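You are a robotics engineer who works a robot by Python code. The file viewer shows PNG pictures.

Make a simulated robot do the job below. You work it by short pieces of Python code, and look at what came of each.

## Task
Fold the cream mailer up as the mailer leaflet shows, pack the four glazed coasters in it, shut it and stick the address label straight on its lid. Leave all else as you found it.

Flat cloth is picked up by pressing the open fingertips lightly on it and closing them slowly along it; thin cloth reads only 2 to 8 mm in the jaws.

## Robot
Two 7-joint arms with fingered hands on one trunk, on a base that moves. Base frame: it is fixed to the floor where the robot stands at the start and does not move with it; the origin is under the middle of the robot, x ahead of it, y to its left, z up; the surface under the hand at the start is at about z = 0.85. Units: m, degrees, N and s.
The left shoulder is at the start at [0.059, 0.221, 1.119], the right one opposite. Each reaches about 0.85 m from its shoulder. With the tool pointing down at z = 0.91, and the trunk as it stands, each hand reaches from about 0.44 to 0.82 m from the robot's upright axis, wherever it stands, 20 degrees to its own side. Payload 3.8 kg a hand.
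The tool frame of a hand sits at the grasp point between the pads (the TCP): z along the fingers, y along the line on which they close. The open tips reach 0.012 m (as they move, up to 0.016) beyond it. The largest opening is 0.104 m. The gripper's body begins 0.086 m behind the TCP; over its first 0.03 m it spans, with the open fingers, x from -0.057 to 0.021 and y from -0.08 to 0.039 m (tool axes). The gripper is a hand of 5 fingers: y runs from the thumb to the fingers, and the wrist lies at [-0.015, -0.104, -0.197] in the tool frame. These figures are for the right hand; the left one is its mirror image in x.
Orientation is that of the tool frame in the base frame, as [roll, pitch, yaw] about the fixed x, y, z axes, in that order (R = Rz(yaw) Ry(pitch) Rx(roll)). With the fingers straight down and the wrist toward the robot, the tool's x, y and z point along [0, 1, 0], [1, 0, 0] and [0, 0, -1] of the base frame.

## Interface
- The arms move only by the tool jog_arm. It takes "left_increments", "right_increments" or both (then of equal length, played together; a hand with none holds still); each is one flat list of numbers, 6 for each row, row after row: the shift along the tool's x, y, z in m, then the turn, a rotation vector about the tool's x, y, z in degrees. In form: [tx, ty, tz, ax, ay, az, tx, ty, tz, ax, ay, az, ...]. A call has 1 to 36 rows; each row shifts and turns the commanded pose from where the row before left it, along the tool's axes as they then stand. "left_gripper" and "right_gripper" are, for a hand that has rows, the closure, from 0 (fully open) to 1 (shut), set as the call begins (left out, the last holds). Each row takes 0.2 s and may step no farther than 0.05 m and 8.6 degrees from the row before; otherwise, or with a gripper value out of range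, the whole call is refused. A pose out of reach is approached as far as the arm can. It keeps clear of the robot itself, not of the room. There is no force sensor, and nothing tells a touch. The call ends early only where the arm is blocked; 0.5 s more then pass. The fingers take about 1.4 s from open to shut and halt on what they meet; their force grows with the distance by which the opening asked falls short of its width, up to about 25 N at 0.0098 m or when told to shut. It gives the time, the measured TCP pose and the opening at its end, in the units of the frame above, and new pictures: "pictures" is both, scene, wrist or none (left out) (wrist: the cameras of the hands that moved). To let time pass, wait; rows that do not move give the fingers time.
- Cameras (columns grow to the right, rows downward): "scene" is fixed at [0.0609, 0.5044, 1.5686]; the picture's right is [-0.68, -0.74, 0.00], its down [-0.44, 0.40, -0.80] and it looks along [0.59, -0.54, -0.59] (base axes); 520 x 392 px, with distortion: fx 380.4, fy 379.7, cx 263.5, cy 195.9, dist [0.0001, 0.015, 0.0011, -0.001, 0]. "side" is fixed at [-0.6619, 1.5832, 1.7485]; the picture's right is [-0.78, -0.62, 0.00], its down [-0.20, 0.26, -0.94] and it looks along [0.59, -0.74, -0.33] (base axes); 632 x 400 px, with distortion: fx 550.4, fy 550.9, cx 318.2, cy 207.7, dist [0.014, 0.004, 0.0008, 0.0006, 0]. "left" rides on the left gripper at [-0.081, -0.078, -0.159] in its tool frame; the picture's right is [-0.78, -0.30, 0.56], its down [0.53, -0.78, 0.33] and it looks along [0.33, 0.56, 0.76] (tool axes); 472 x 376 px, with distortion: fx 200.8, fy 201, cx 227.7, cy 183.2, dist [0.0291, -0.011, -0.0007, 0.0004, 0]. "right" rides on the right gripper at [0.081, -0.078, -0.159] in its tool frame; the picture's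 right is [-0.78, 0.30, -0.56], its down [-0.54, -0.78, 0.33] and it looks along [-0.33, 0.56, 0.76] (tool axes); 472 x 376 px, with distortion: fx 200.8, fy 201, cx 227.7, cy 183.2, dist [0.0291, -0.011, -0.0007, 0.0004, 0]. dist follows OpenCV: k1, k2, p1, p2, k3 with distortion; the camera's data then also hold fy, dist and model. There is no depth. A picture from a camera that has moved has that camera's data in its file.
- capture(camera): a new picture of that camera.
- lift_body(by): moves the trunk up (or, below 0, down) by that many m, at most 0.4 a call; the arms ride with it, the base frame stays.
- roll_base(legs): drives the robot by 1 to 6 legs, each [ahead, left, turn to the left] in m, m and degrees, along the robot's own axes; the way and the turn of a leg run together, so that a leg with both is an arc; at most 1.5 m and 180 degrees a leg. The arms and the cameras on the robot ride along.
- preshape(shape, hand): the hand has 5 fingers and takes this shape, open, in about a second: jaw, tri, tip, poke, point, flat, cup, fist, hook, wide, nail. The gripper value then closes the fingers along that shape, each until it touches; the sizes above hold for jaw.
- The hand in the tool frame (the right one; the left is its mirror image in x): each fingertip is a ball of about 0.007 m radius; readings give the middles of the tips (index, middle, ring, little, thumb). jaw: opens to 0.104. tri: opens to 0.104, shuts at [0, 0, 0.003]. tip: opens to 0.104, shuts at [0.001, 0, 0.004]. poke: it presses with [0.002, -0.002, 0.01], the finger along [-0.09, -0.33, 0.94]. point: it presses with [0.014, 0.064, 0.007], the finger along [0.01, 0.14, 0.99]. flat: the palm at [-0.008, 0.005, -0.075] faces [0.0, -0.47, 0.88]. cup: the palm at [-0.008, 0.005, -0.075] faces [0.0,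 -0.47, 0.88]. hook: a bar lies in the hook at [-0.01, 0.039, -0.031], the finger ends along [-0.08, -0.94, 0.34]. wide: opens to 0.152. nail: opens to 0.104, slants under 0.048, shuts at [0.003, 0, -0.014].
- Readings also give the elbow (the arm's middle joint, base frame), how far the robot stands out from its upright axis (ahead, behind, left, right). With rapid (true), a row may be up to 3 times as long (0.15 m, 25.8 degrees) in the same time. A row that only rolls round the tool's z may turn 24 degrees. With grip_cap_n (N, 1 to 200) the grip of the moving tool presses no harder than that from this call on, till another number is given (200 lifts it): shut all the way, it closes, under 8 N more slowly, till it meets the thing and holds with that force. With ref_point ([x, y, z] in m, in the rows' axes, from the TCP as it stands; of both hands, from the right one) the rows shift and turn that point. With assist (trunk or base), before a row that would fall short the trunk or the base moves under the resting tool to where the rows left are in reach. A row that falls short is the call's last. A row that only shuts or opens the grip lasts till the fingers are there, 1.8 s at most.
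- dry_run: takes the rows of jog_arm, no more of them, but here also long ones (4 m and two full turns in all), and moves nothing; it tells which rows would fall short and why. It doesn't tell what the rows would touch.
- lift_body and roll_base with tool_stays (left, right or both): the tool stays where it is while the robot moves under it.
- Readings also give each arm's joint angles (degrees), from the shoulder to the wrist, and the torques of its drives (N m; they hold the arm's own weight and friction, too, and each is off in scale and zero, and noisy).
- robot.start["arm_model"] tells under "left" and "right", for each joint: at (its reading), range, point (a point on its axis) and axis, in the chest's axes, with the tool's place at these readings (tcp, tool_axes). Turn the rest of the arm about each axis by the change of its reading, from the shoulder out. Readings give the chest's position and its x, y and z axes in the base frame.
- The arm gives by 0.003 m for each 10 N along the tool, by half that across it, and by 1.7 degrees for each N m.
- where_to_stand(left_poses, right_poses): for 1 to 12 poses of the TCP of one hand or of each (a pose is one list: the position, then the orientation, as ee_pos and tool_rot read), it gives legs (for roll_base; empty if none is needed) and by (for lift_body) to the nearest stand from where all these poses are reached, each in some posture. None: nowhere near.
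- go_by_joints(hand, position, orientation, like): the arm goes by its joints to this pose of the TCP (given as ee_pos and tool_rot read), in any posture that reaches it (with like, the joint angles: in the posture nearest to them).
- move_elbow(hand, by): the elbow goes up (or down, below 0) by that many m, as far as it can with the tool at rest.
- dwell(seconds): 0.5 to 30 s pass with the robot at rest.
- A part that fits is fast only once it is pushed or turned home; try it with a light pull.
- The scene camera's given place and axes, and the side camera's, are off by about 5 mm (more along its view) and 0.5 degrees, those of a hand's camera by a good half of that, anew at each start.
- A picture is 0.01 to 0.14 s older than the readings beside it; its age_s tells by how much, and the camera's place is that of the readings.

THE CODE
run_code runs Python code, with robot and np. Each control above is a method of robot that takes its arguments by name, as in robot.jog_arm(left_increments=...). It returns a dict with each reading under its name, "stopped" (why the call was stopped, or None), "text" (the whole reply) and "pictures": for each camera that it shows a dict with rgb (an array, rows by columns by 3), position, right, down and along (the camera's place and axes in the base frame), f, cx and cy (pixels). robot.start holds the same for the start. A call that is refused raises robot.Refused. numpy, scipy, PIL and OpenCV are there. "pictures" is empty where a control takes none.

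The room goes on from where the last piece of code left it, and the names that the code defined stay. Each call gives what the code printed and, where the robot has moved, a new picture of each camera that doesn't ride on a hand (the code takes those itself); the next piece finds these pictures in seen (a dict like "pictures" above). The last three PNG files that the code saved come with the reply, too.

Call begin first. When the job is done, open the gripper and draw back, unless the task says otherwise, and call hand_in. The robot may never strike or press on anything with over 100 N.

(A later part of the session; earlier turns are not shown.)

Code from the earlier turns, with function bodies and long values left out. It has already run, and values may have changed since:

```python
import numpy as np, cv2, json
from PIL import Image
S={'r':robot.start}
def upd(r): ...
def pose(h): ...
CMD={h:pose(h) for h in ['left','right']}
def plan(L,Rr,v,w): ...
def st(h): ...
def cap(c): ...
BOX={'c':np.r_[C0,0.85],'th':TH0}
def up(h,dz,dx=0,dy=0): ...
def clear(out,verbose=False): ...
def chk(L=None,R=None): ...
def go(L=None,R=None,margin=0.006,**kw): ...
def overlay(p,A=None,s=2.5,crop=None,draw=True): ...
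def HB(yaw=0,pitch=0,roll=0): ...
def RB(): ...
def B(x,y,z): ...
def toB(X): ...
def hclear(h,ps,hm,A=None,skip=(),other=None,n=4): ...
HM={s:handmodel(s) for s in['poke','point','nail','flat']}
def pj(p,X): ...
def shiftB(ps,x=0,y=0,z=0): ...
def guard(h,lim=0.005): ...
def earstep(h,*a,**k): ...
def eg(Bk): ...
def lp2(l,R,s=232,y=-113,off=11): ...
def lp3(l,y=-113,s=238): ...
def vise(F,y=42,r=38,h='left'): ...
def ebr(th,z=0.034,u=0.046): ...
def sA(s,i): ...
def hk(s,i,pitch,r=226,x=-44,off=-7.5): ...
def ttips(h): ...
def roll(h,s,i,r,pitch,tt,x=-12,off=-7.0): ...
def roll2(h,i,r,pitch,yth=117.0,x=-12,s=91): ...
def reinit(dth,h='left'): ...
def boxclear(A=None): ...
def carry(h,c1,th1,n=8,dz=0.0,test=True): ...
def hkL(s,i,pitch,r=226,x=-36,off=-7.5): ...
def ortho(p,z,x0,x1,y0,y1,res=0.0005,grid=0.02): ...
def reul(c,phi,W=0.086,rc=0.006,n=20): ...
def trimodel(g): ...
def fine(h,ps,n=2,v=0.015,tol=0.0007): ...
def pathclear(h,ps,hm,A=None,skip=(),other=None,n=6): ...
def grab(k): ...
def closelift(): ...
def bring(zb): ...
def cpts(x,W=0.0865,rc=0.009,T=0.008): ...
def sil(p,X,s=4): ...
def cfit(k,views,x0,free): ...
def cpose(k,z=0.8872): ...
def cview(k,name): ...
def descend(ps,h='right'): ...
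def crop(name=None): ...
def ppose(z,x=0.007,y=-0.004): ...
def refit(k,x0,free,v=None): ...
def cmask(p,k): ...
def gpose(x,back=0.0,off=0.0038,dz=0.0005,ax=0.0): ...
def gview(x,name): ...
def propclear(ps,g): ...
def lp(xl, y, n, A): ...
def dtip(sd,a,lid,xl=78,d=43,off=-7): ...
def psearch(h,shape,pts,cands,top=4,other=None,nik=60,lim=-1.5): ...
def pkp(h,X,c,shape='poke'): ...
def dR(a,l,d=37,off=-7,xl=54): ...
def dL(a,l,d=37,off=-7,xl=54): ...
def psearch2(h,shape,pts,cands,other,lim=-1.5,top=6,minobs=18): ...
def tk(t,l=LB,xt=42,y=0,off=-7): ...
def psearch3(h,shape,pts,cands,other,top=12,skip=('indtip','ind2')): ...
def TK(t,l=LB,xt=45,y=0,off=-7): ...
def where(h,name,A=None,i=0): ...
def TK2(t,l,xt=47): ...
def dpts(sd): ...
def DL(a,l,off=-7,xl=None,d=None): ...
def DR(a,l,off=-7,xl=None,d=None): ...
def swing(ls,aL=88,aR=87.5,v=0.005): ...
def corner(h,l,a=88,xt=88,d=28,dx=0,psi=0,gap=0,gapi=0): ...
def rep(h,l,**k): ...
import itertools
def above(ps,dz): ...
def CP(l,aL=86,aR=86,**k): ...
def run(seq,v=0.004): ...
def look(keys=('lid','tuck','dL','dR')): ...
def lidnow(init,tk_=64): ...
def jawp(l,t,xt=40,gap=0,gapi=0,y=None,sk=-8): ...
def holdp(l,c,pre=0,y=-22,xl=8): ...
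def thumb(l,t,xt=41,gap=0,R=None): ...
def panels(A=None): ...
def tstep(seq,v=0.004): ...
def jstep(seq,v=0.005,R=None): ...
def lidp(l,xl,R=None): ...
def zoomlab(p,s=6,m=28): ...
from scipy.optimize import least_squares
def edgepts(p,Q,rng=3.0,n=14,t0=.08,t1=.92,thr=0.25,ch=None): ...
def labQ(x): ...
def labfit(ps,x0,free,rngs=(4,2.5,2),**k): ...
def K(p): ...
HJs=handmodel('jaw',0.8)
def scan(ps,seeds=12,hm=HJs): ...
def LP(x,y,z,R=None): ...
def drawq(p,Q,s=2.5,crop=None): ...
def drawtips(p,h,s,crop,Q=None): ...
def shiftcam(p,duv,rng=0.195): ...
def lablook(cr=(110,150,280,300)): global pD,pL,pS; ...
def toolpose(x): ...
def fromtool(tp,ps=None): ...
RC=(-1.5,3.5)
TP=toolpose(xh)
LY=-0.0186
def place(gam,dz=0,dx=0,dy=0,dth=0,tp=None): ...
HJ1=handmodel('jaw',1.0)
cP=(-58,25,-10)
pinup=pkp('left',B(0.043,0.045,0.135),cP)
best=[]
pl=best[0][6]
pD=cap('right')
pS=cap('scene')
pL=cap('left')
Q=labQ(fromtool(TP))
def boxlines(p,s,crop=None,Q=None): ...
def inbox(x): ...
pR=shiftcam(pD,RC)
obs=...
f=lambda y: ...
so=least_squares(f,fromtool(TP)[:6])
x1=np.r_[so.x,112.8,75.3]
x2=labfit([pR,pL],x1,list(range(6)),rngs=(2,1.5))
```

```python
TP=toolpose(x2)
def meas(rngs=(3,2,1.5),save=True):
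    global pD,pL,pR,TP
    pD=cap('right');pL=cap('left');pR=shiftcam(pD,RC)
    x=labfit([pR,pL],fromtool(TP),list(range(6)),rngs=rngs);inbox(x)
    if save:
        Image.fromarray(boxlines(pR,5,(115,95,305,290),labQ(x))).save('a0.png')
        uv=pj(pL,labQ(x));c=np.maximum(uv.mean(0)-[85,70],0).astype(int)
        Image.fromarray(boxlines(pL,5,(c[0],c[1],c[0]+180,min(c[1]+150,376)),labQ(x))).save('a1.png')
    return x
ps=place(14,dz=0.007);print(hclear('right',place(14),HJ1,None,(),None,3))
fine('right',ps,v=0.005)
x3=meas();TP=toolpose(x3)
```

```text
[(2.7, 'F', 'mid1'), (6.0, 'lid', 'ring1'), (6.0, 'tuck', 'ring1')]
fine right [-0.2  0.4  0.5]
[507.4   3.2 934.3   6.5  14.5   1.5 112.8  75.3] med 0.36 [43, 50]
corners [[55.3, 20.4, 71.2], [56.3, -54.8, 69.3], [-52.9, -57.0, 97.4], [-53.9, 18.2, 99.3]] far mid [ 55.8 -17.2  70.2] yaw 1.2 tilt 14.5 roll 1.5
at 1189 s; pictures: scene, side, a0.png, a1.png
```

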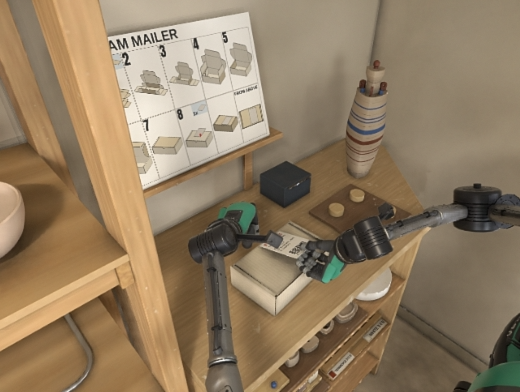

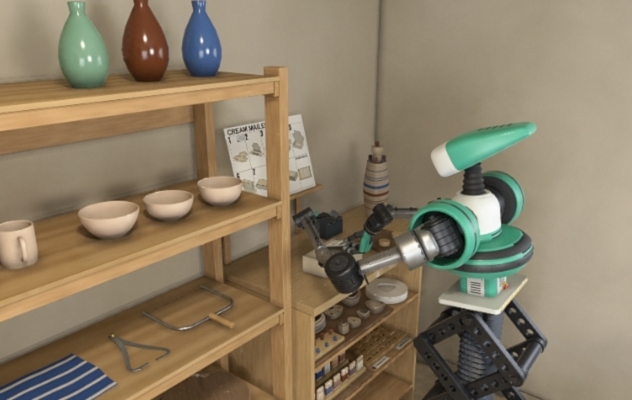

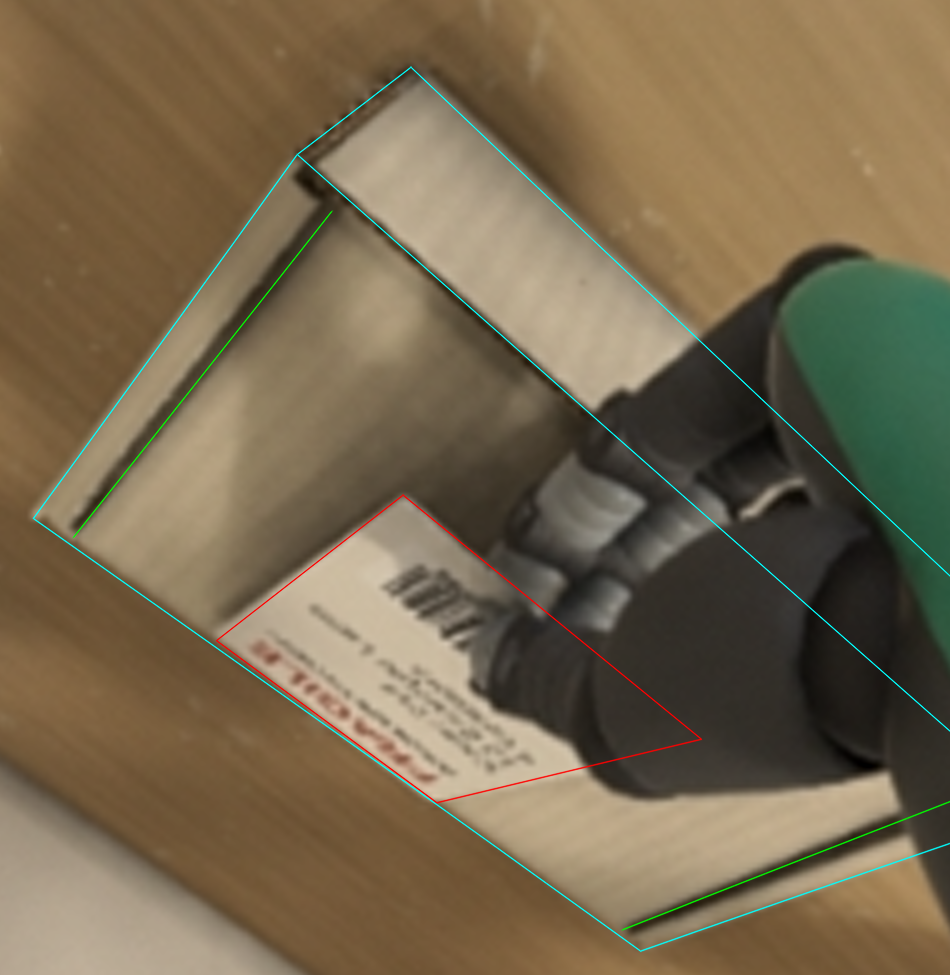

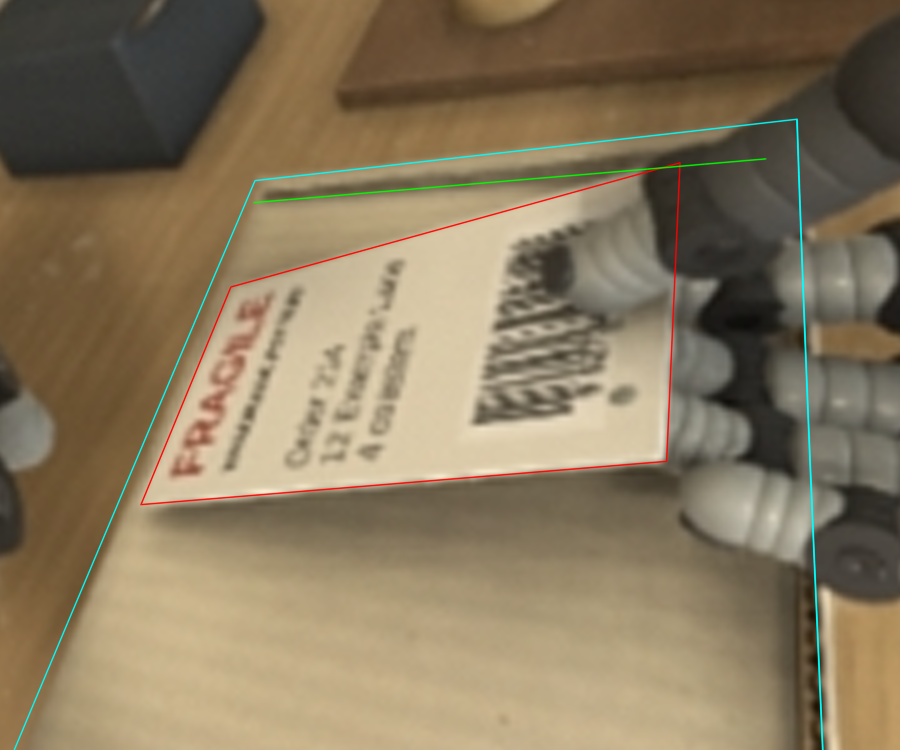

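```python
ZL=0.0645
ps=place(15,dz=0.003,dth=0.3);print(hclear('right',place(15),HJ1,None,(),None,2))
fine('right',ps,v=0.003)
x4=meas(save=False);TP=toolpose(x4)
Qb=np.array([toB(q) for q in labQ(x4)]);far=Qb[:2].mean(0);print(far)
d_=RB()@np.array([0.0564-far[0],LY-far[1],ZL-far[2]]);print(d_)
d_[:2]*=0.7
go(R=(CMD['right'][0]+d_*[1,1,0],CMD['right'][1]),v=0.002,q=True)
go(R=(CMD['right'][0]+d_*[0,0,1],CMD['right'][1]),v=0.002)
x5=meas();TP=toolpose(x5)
```

```text
[(5.1, 'F', 'mid1'), (7.6, 'lid', 'ring1')]
fine right [-0.6  0.  -0.2]
[507.7   3.1 934.8   4.5  14.6  -0.3 112.8  75.3] med 0.31 [40, 50]
corners [[56.6, 18.4, 70.4], [55.6, -56.8, 70.7], [-53.5, -55.4, 99.2], [-52.5, 19.9, 98.9]] far mid [ 56.1 -19.2  70.6] yaw -0.8 tilt 14.6 roll -0.3
[ 0.0561 -0.0192  0.0706]
[ 0.0002  0.0006 -0.0061]
right p [ 0.46   -0.0034  0.9436] err mm [1.1 2.3 2.8] rot err [ 0.2  0.1 -0.2] w 0.0001 q [66.0, 26.6, -73.1, 112.9, 28.6, -98.2, -114.2] elb [0.2255, -0.2994, 1.0413]
[511.4   2.7 929.2   6.4  11.4   0.6 112.8  75.3] med 0.25 [38, 48]
corners [[59.8, 19.5, 68.4], [61.1, -55.7, 67.7], [-49.5, -57.8, 90.0], [-50.7, 17.5, 90.8]] far mid [ 60.5 -18.1  68. ] yaw 1.1 tilt 11.4 roll 0.6
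at 1193 s; pictures: scene, side, a0.png, a1.png
```

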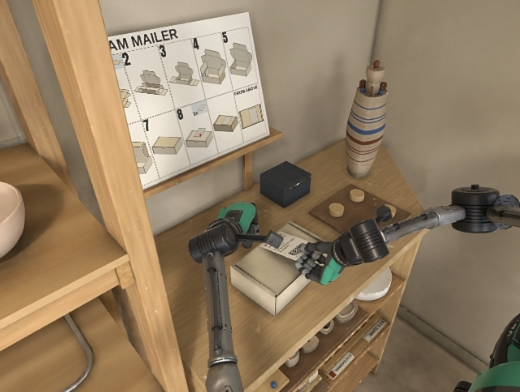

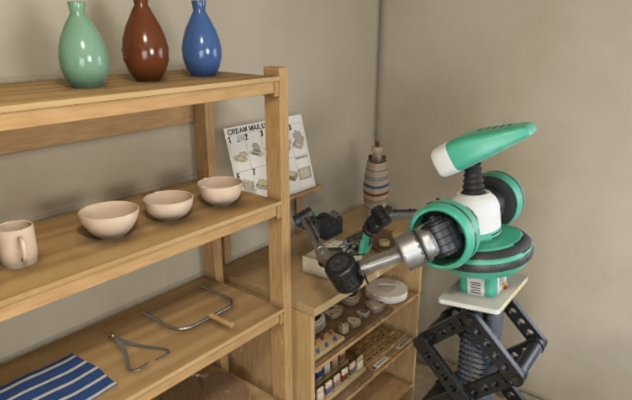

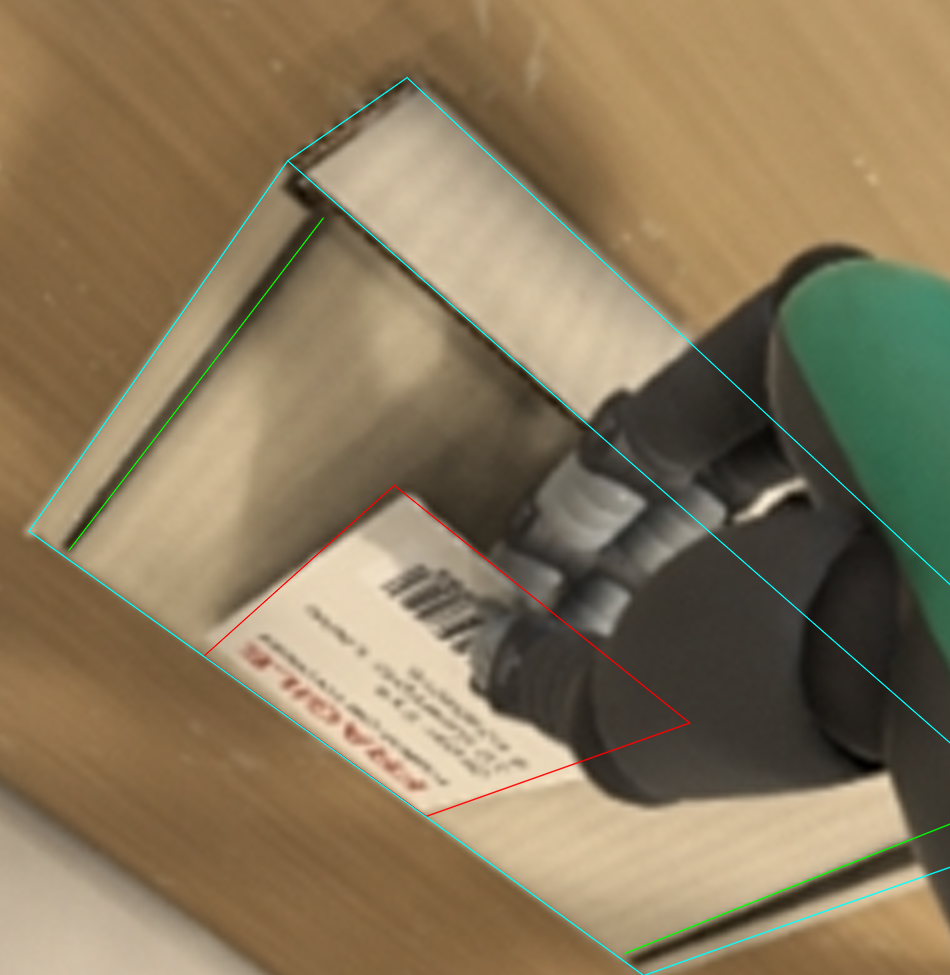

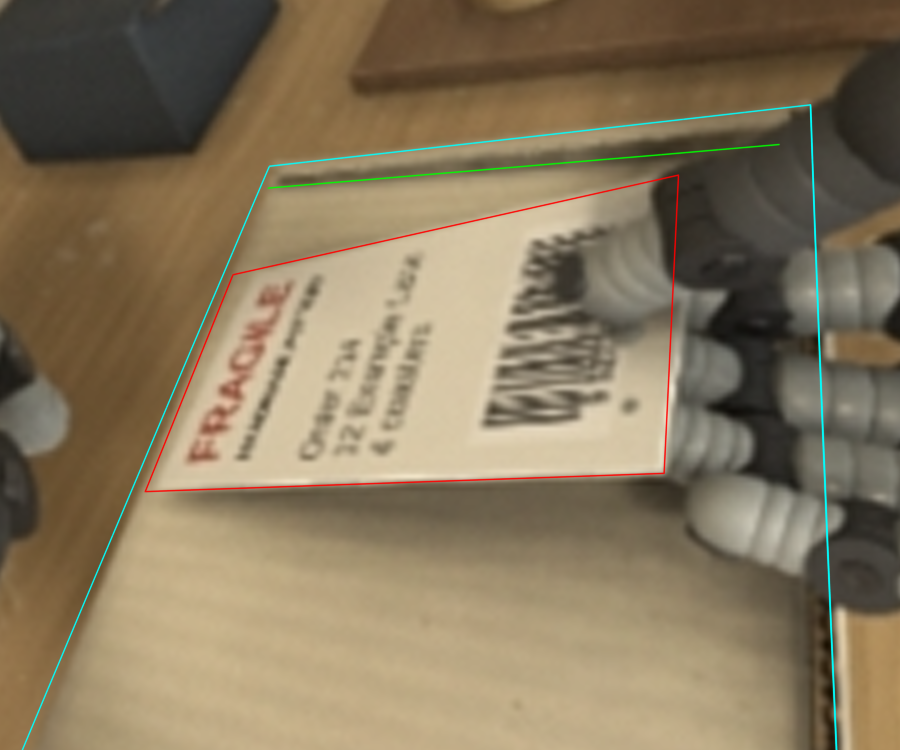

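```python
def pin(z,x=0.043,y=LY): return pkp('left',B(x,y,z),cP)
pl=[pin(0.11),pin(0.086)]
print(pathclear('left',pl,HM['poke'],other=('right',CMD['right'],HJ1)));w=chk(pl,None);o=sorted((v,k) for k,v in w.items())[:3];print(o)
assert o[0][0][0]>0.02
go(L=pl[0],v=0.012,q=True);fine('left',pl[1],v=0.006)
def tipB(h,i=0): return np.round(toB(pose(h)[0]+pose(h)[1]@ttips(h)[i])*1000,1)
for k in range(9):
    go(L=up('left',-0.0015),v=0.002,q=True)
    e=(pose('left')[0]-CMD['left'][0])*1000
    print(np.round(e,1),tipB('left'),S['r']['left_joint torques'])
    if tipB('left')[2]<78.5 and e[2]>2.2: break
pD=cap('right');pL=cap('left')
Image.fromarray(overlay(pD,None,5,(115,95,305,290),False)).save('a0.png');Image.fromarray(overlay(pL,None,2.2,None,False)).save('a1.png')
```

```text
[(14.4, 'lid', 'indtip'), (24.9, 'Bk', 'indtip')]
{} {'left': array([ 63.,  26., -56.,  78.,  85., -41., -20.])}
[((0.045, 5, 'cam-flange'), 'arms'), ((0.048, 0, 'fore'), 'left shelf'), ((0.105, 0, 'palm'), 'left ledge')]
fine left [ 0.2  0.5 -0.6]
[1.6 1.  1.2] [ 41.2 -17.3  84.9] [17.06, -0.54, 6.36, 3.81, 0.39, 0.9, -0.07]
[0.7 0.4 1. ] [ 40.3 -17.8  83.2] [16.67, -0.48, 6.0, 3.51, 0.52, 0.97, -0.06]
[-0.2  0.1  0.3] [ 39.3 -18.1  81. ] [16.94, -0.73, 6.09, 3.63, 0.47, 1.01, -0.08]
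[ 0.2  0.9 -1.3] [ 39.8 -17.3  77.9] [16.87, -0.45, 6.11, 3.72, 0.45, 0.92, -0.07]
[ 0.7  2.  -0.1] [ 41.1 -16.6  78. ] [16.61, -0.45, 6.36, 3.62, 0.44, 0.85, -0.11]
[1.  1.  0.7] [ 41.3 -17.7  77.3] [16.42, -0.1, 5.63, 3.45, 0.32, 0.8, -0.06]
[0.  0.9 0.9] [ 40.9 -17.9  75.9] [15.41, 0.54, 4.82, 3.46, 0.15, 0.57, -0.05]
[-0.1  0.9  2. ] [ 40.8 -17.9  75.5] [14.5, 0.57, 4.63, 3.45, 0.2, 0.33, -0.13]
[1.5 1.2 4.2] [ 42.4 -17.8  76.2] [13.67, 1.05, 3.81, 2.87, 0.01, 0.13, -0.11]
at 1202 s; pictures: scene, side, a0.png, a1.png
```

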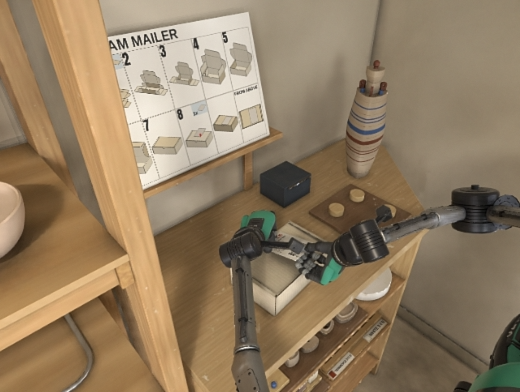

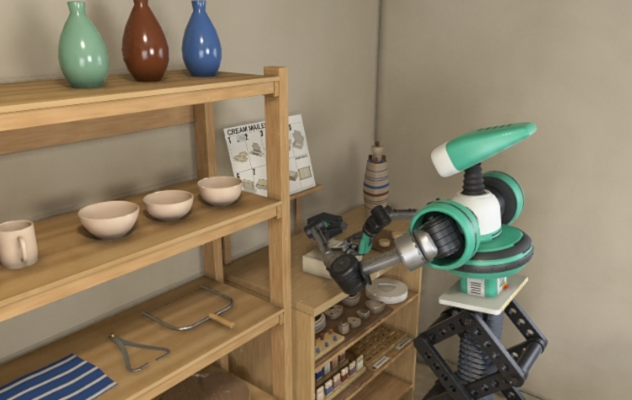

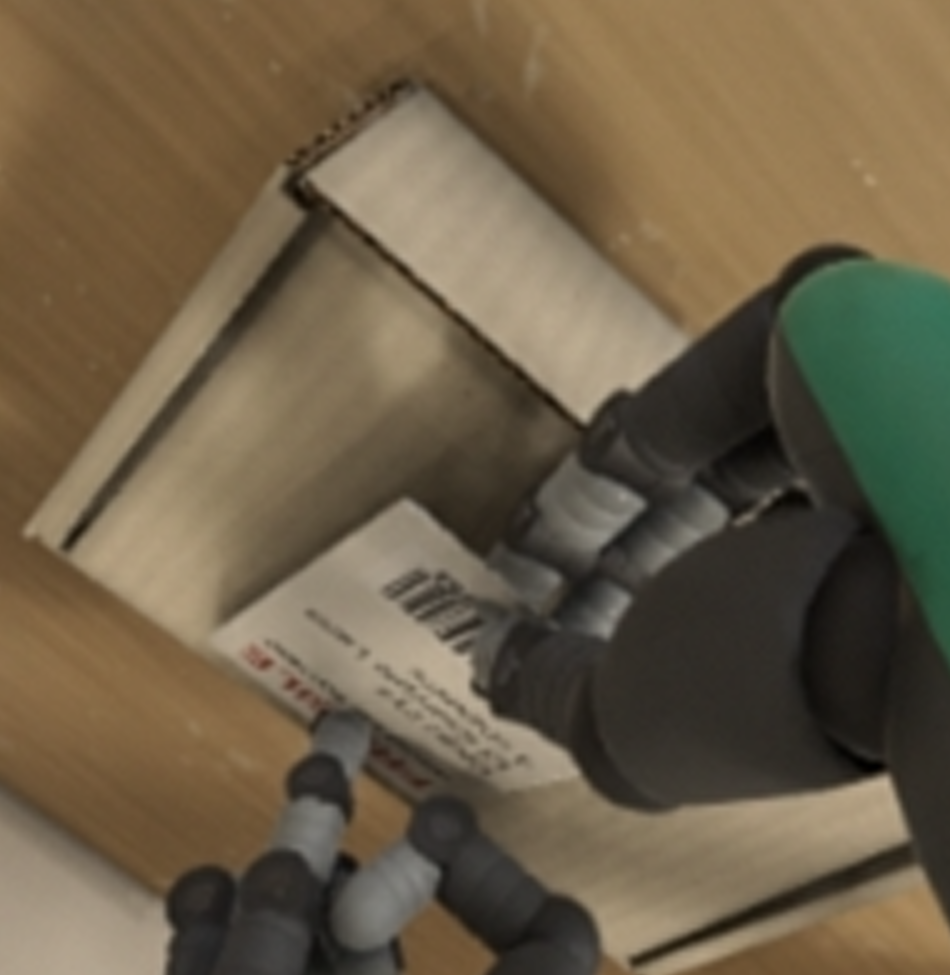

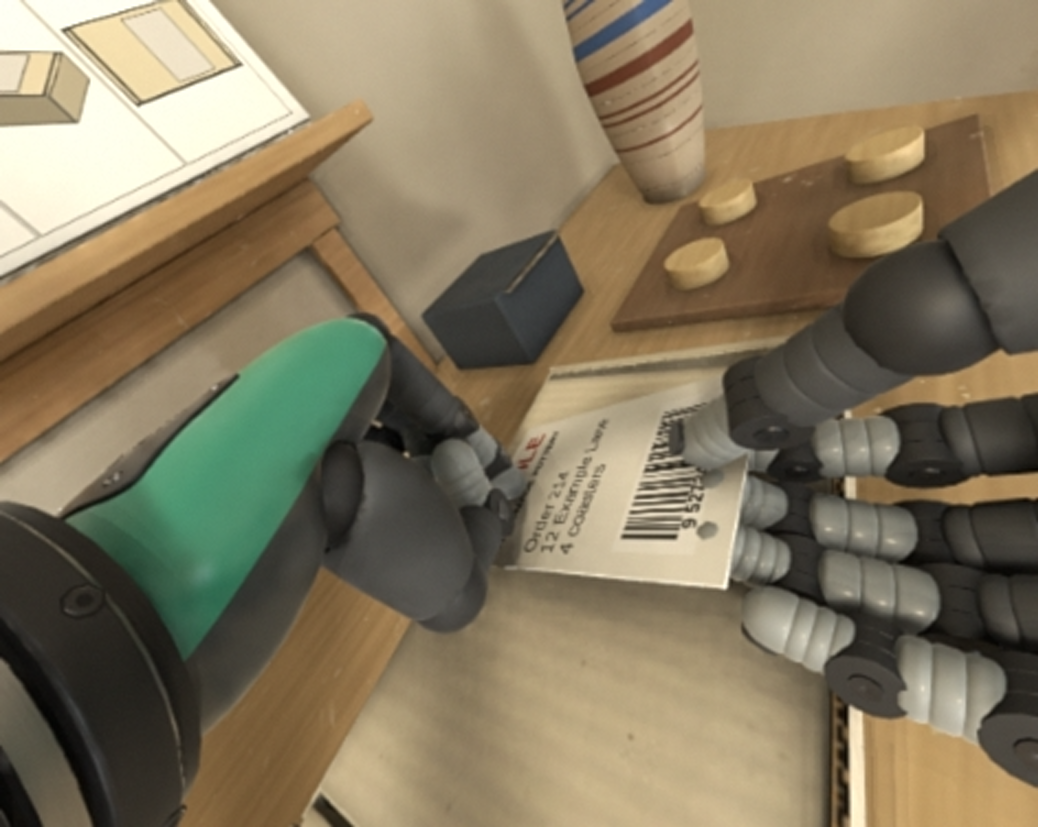

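```python
ex=RB()[:,0]
go(R=up('right',0.0025),v=0.002,q=True)
go(R=up('right',0.002),gr=0.9,v=0.002,q=True);go(gr=0.9);print(ttips('right'),tipB('right'),tipB('right',2))
p=CMD['right']
go(R=[(p[0]-ex*0.012+[0,0,-0.002],p[1]),(p[0]-ex*0.024+[0,0,-0.005],p[1]),(p[0]-ex*0.04+[0,0,-0.005],p[1])],v=0.003)
st('left');print(tipB('left'))
pD=cap('right');pL=cap('left')
Image.fromarray(overlay(pD,None,5,(115,95,305,290),False)).save('a0.png');Image.fromarray(overlay(pL,None,2.2,None,False)).save('a1.png')
```

```text
right p [ 0.4608 -0.0025  0.9487] err mm [1.9 3.2 3.4] rot err [ 0.3 -0.  -0.3] w 0.0103 q [66.4, 26.5, -72.7, 113.2, 29.1, -98.7, -114.3] elb [0.2276, -0.2985, 1.0437]
[[ 0.0063  0.0129  0.0042]
 [-0.0108  0.0095  0.0029]
 [-0.0269  0.0137  0.0004]
 [-0.0431  0.0154 -0.0113]
 [ 0.0007 -0.0133  0.0031]] [-45.4 -28.   86.3] [-49.9   4.8  81.5]
right p [ 0.4208 -0.0079  0.9407] err mm [1.7 1.5 0.4] rot err [ 0.1  0.  -0.2] w 0.0107 q [64.2, 28.2, -74.6, 120.5, 27.3, -102.4, -110.2] elb [0.2235, -0.3089, 1.036]
left p [0.549  0.0118 0.9247] err mm [1.5 1.7 0.8] rot err [ 0.2 -0.1 -0. ] w 0.0002 q [61.9, 26.2, -56.7, 77.1, 85.5, -40.0, -21.9] elb [0.1952, 0.3536, 1.031]
[ 42.5 -17.3  72.8]
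at 1208 s; pictures: scene, side, a0.png, a1.png
```

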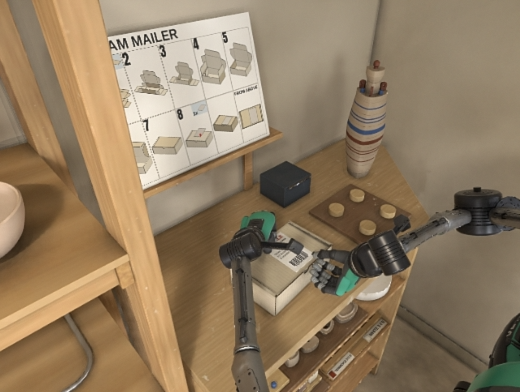

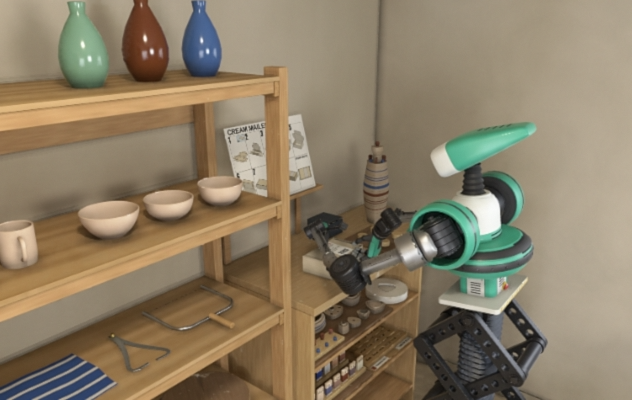

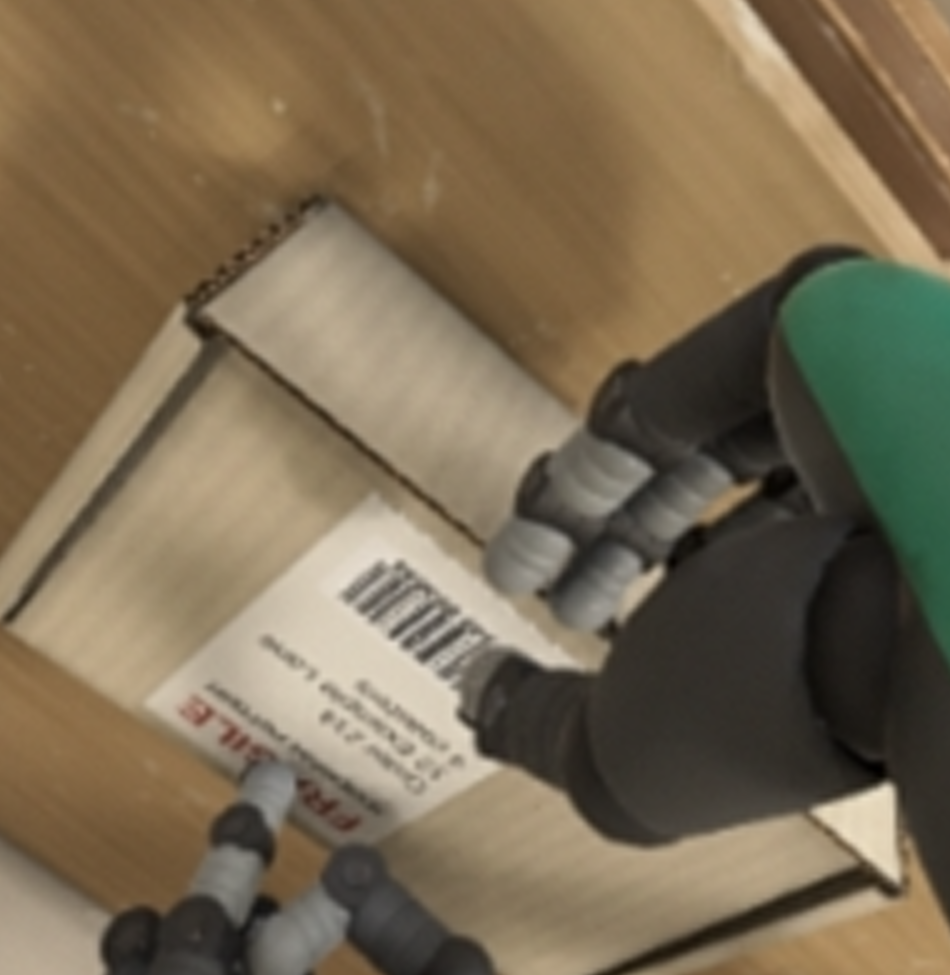

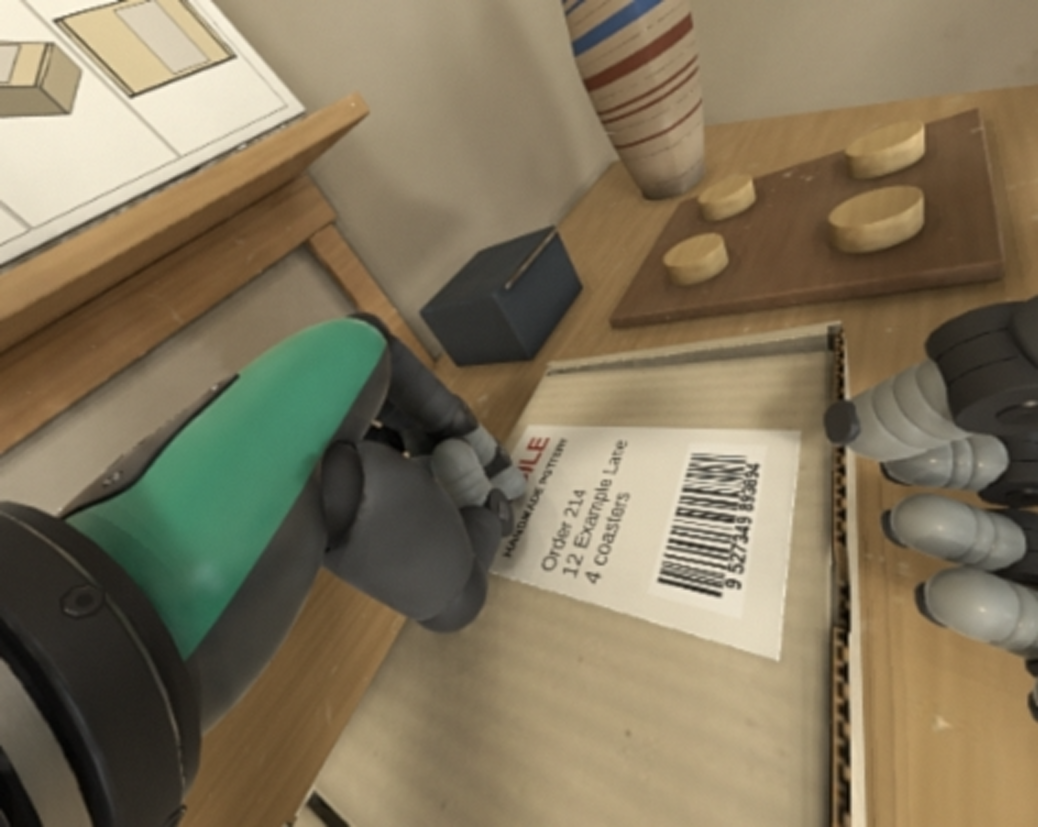

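```python
def top(p,z=0.064,res=0.00025,x0=-0.085,x1=0.085,y0=-0.125,y1=0.125):
    xs=np.arange(x1,x0,-res);ys=np.arange(y1,y0,-res);Xg,Yg=np.meshgrid(xs,ys,indexing='ij')
    W=BOX['c']+np.stack([Xg,Yg,np.full_like(Xg,z)],-1).reshape(-1,3)@RB().T
    uv=pj(p,W).reshape(len(xs),len(ys),2).astype('f4');return cv2.remap(p['rgb'],uv[...,0],uv[...,1],cv2.INTER_CUBIC)
def mark(im,res=0.00025):
    im=im.copy();f=lambda x,y:(int((0.125-y)/res),int((0.085-x)/res))
    cv2.rectangle(im,f(0.0564,LY+0.0376),f(-0.0564,LY-0.0376),(255,0,0),1);cv2.rectangle(im,f(0.0675,0.1095),f(-0.070,-0.1095),(0,255,255),1);return im
Image.fromarray(mark(top(pL))).save('a0.png');Image.fromarray(mark(top(shiftcam(pD,RC)))).save('a1.png')
```

```text
at 1208 s; pictures: a0.png, a1.png
```

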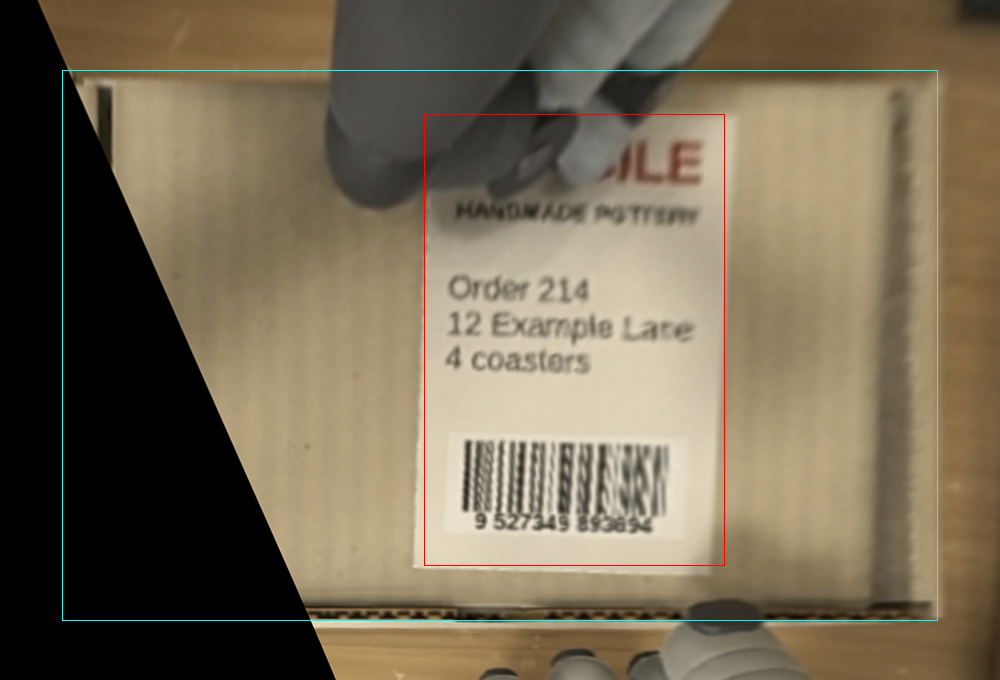

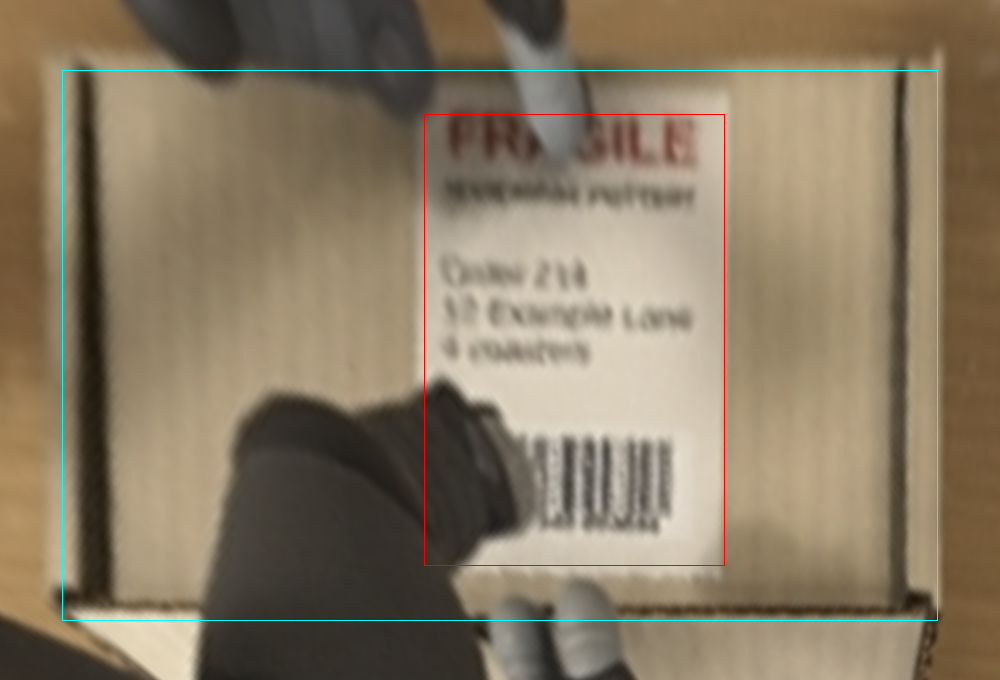

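```python
go(L=up('left',0.012),v=0.004,q=True)
pr=[(CMD['right'][0]+np.array([0.0,-0.03,0.05]),CMD['right'][1]),(np.array([0.50,-0.20,1.04]),CMD['right'][1])]
print(pathclear('right',pr,HJs,other=('left',CMD['left'],HM['poke'])));w=chk(None,pr);print(sorted((v,k) for k,v in w.items())[:3])
go(R=pr,v=0.02)
pv=(np.array([0.585,0.035,0.985]),HB(-50,12,-5))
w=chk(pv,None);o=sorted((v,k) for k,v in w.items())[:3];print(o,pathclear('left',[pv],HM['poke']))
assert o[0][0][0]>0.025
go(L=pv,v=0.02);pL=cap('left')
Image.fromarray(overlay(pL,None,2,None,False)).save('a0.png');Image.fromarray(mark(top(pL))).save('a1.png')
```

```text
[(18.8, 'F', 'midtip'), (24.2, 'tuck', 'midtip'), (59.6, 'lid', 'ringtip'), (65.7, 'sR', 'mid2')]
{} {'right': array([  68.,   59.,  -54.,  121.,   50.,  -89., -135.])}
[((0.08, 0, 'cam-palm'), 'arms'), ((0.089, 0, 'palm'), 'right table'), ((0.147, 10, 'palm'), 'right prop3')]
right p [ 0.5015 -0.1969  1.0404] err mm [1.5 3.1 0.4] rot err [ 0.2  0.1 -0.2] w 0.0107 q [68.0, 58.3, -54.1, 121.0, 50.2, -89.4, -135.0] elb [0.1548, -0.4317, 1.1041]
{} {'left': array([ 78.,  22., -61.,  70.,  76., -54.,  -6.])}
[((0.062, 3, 'palm'), 'left ledge'), ((0.067, 3, 'fore'), 'left shelf'), ((0.086, 3, 'palm'), 'left leaflet')] [(20.3, 'lid', 'indtip'), (26.4, 'Bk', 'indtip'), (58.4, 'ledge', 'lit0')]
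left p [0.5864 0.0346 0.9867] err mm [ 1.4 -0.4  1.7] rot err [-0.1 -0.1 -0.1] w 0.0002 q [77.3, 21.8, -60.7, 69.1, 75.6, -54.6, -7.1] elb [0.2323, 0.3328, 1.0929]
at 1214 s; pictures: scene, side, a0.png, a1.png
```

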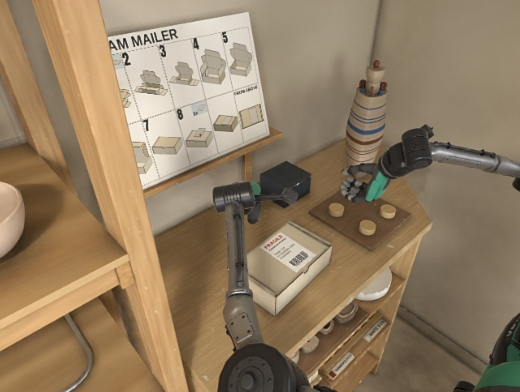

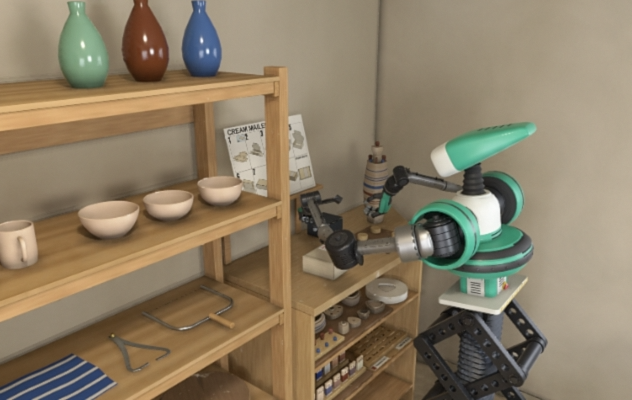

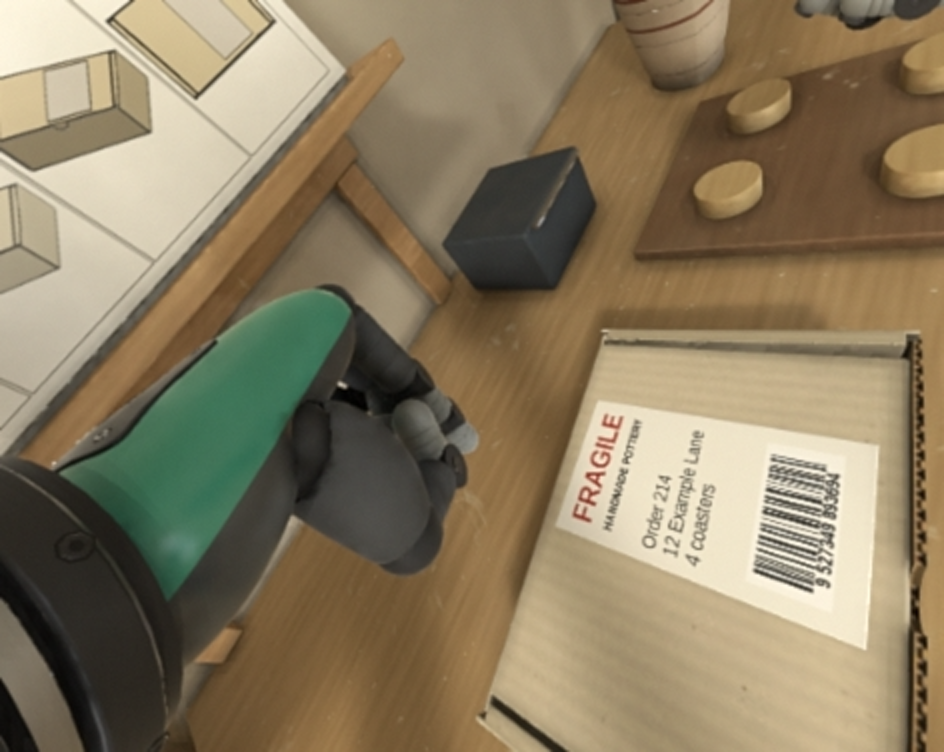

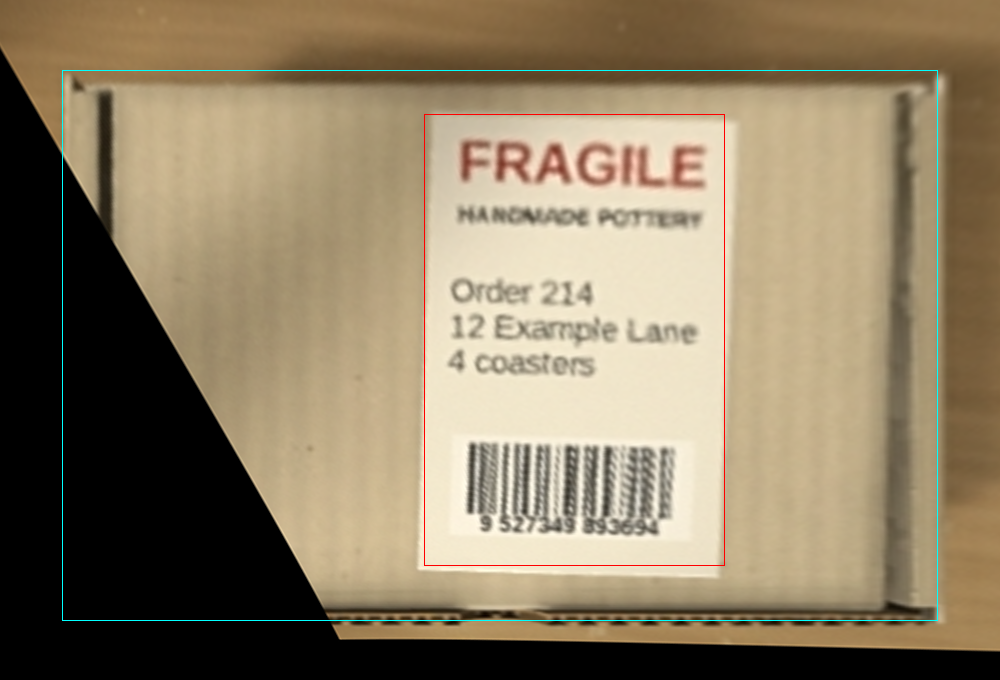

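```python
def tau(): return np.array(S['r']['left_joint torques'])
def press(x,y,F=11,hold=1.5):
    zs=0.064+x*0.025+0.007
    a=pin(zs+0.014,x,y);w=clear(plan(a,None,0.02,6));m=min((v,k) for k,v in w.items());assert m[0][0]>0.02,m
    go(L=a,v=0.015,q=True);go(L=pin(zs+0.004,x,y),v=0.004,q=True)
    t0=tau()[0];lev=np.linalg.norm(pose('left')[0][:2]-np.array([-0.03,pose('left')[0][1]]))
    for k in range(11):
        go(L=up('left',-0.002 if k<4 else -0.0015),v=0.002,q=True)
        f=(t0-tau()[0])/lev
        if f>F: break
    upd(robot.dwell(seconds=hold))
    print((x,y),'steps',k+1,'F %.1f'%((t0-tau()[0])/lev),'tip',tipB('left'),'err',np.round((pose('left')[0]-CMD['left'][0])*1000,1))
    go(L=pin(zs+0.014,x,y),v=0.005,q=True)
press(0.0,LY)
pL=cap('left');Image.fromarray(overlay(pL,None,2,None,False)).save('a0.png')
```

```text
(0.0, -0.0186) steps 8 F 11.9 tip [  0.3 -17.3  70.5] err [ 1.   0.2 10. ]
at 1224 s; pictures: scene, side, a0.png
```

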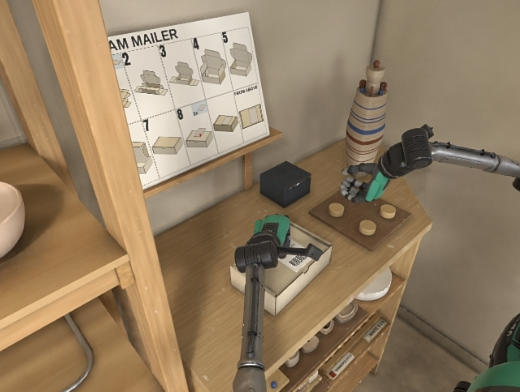

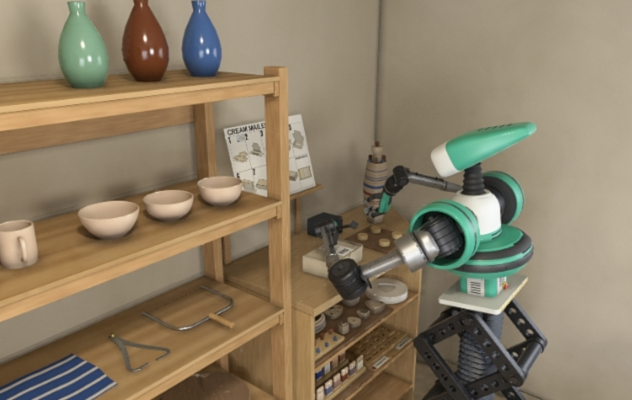

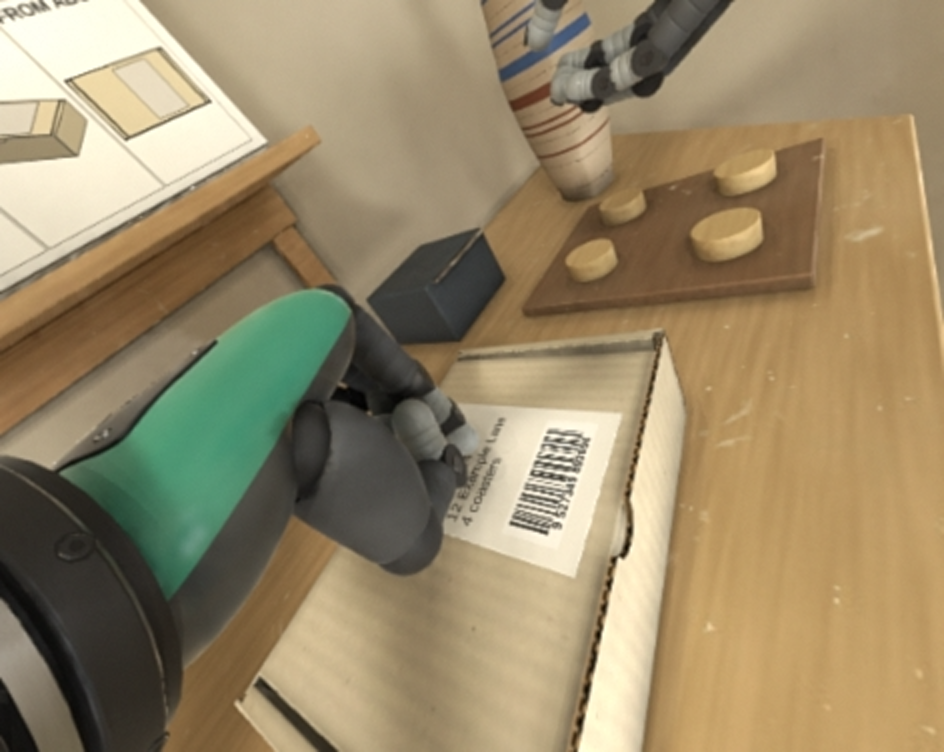

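```python
for x,dy in((0.042,0),(0.042,-0.025),(0,-0.025),(-0.042,-0.025),(-0.042,0),(-0.042,0.025),(0,0.025),(0.042,0.025)):
    press(x,round(LY+dy,4),F=8.5,hold=1.0)
pv=(np.array([0.585,0.035,0.985]),HB(-50,12,-5))
go(L=[up('left',0.03),pv],v=0.02);pL=cap('left')
Image.fromarray(overlay(pL,None,2,None,False)).save('a0.png');Image.fromarray(mark(top(pL))).save('a1.png')
```

```text
(0.042, -0.0186) steps 6 F 7.9 tip [ 43.1 -15.7  72.7] err [1.4 1.1 7.8]
(0.042, -0.0436) steps 6 F 9.2 tip [ 41.6 -43.   71.9] err [0.9 0.1 7. ]
(0, -0.0436) steps 5 F 7.1 tip [ -0.5 -40.5  70. ] err [0.4 1.6 5.1]
(-0.042, -0.0436) steps 7 F 9.0 tip [-42.  -41.7  69.1] err [0.1 0.6 7.5]
(-0.042, -0.0186) steps 6 F 7.4 tip [-40.4 -18.   69.4] err [ 1.8 -0.4  6.2]
(-0.042, 0.0064) steps 6 F 8.9 tip [-41.2   8.4  68.3] err [0.8 0.9 5.1]
(0, 0.0064) steps 6 F 7.5 tip [ 1.5  7.4 71.5] err [1.7 0.4 7.4]
(0.042, 0.0064) steps 6 F 9.4 tip [42.3  6.5 71.4] err [ 0.6 -0.   6.3]
left p [0.5871 0.0344 0.9846] err mm [ 2.1 -0.6 -0.4] rot err [0.1 0.1 0.5] w 0.0002 q [78.3, 22.0, -62.9, 68.7, 76.6, -53.5, -6.4] elb [0.2329, 0.3356, 1.1039]
at 1285 s; pictures: scene, side, a0.png, a1.png
```

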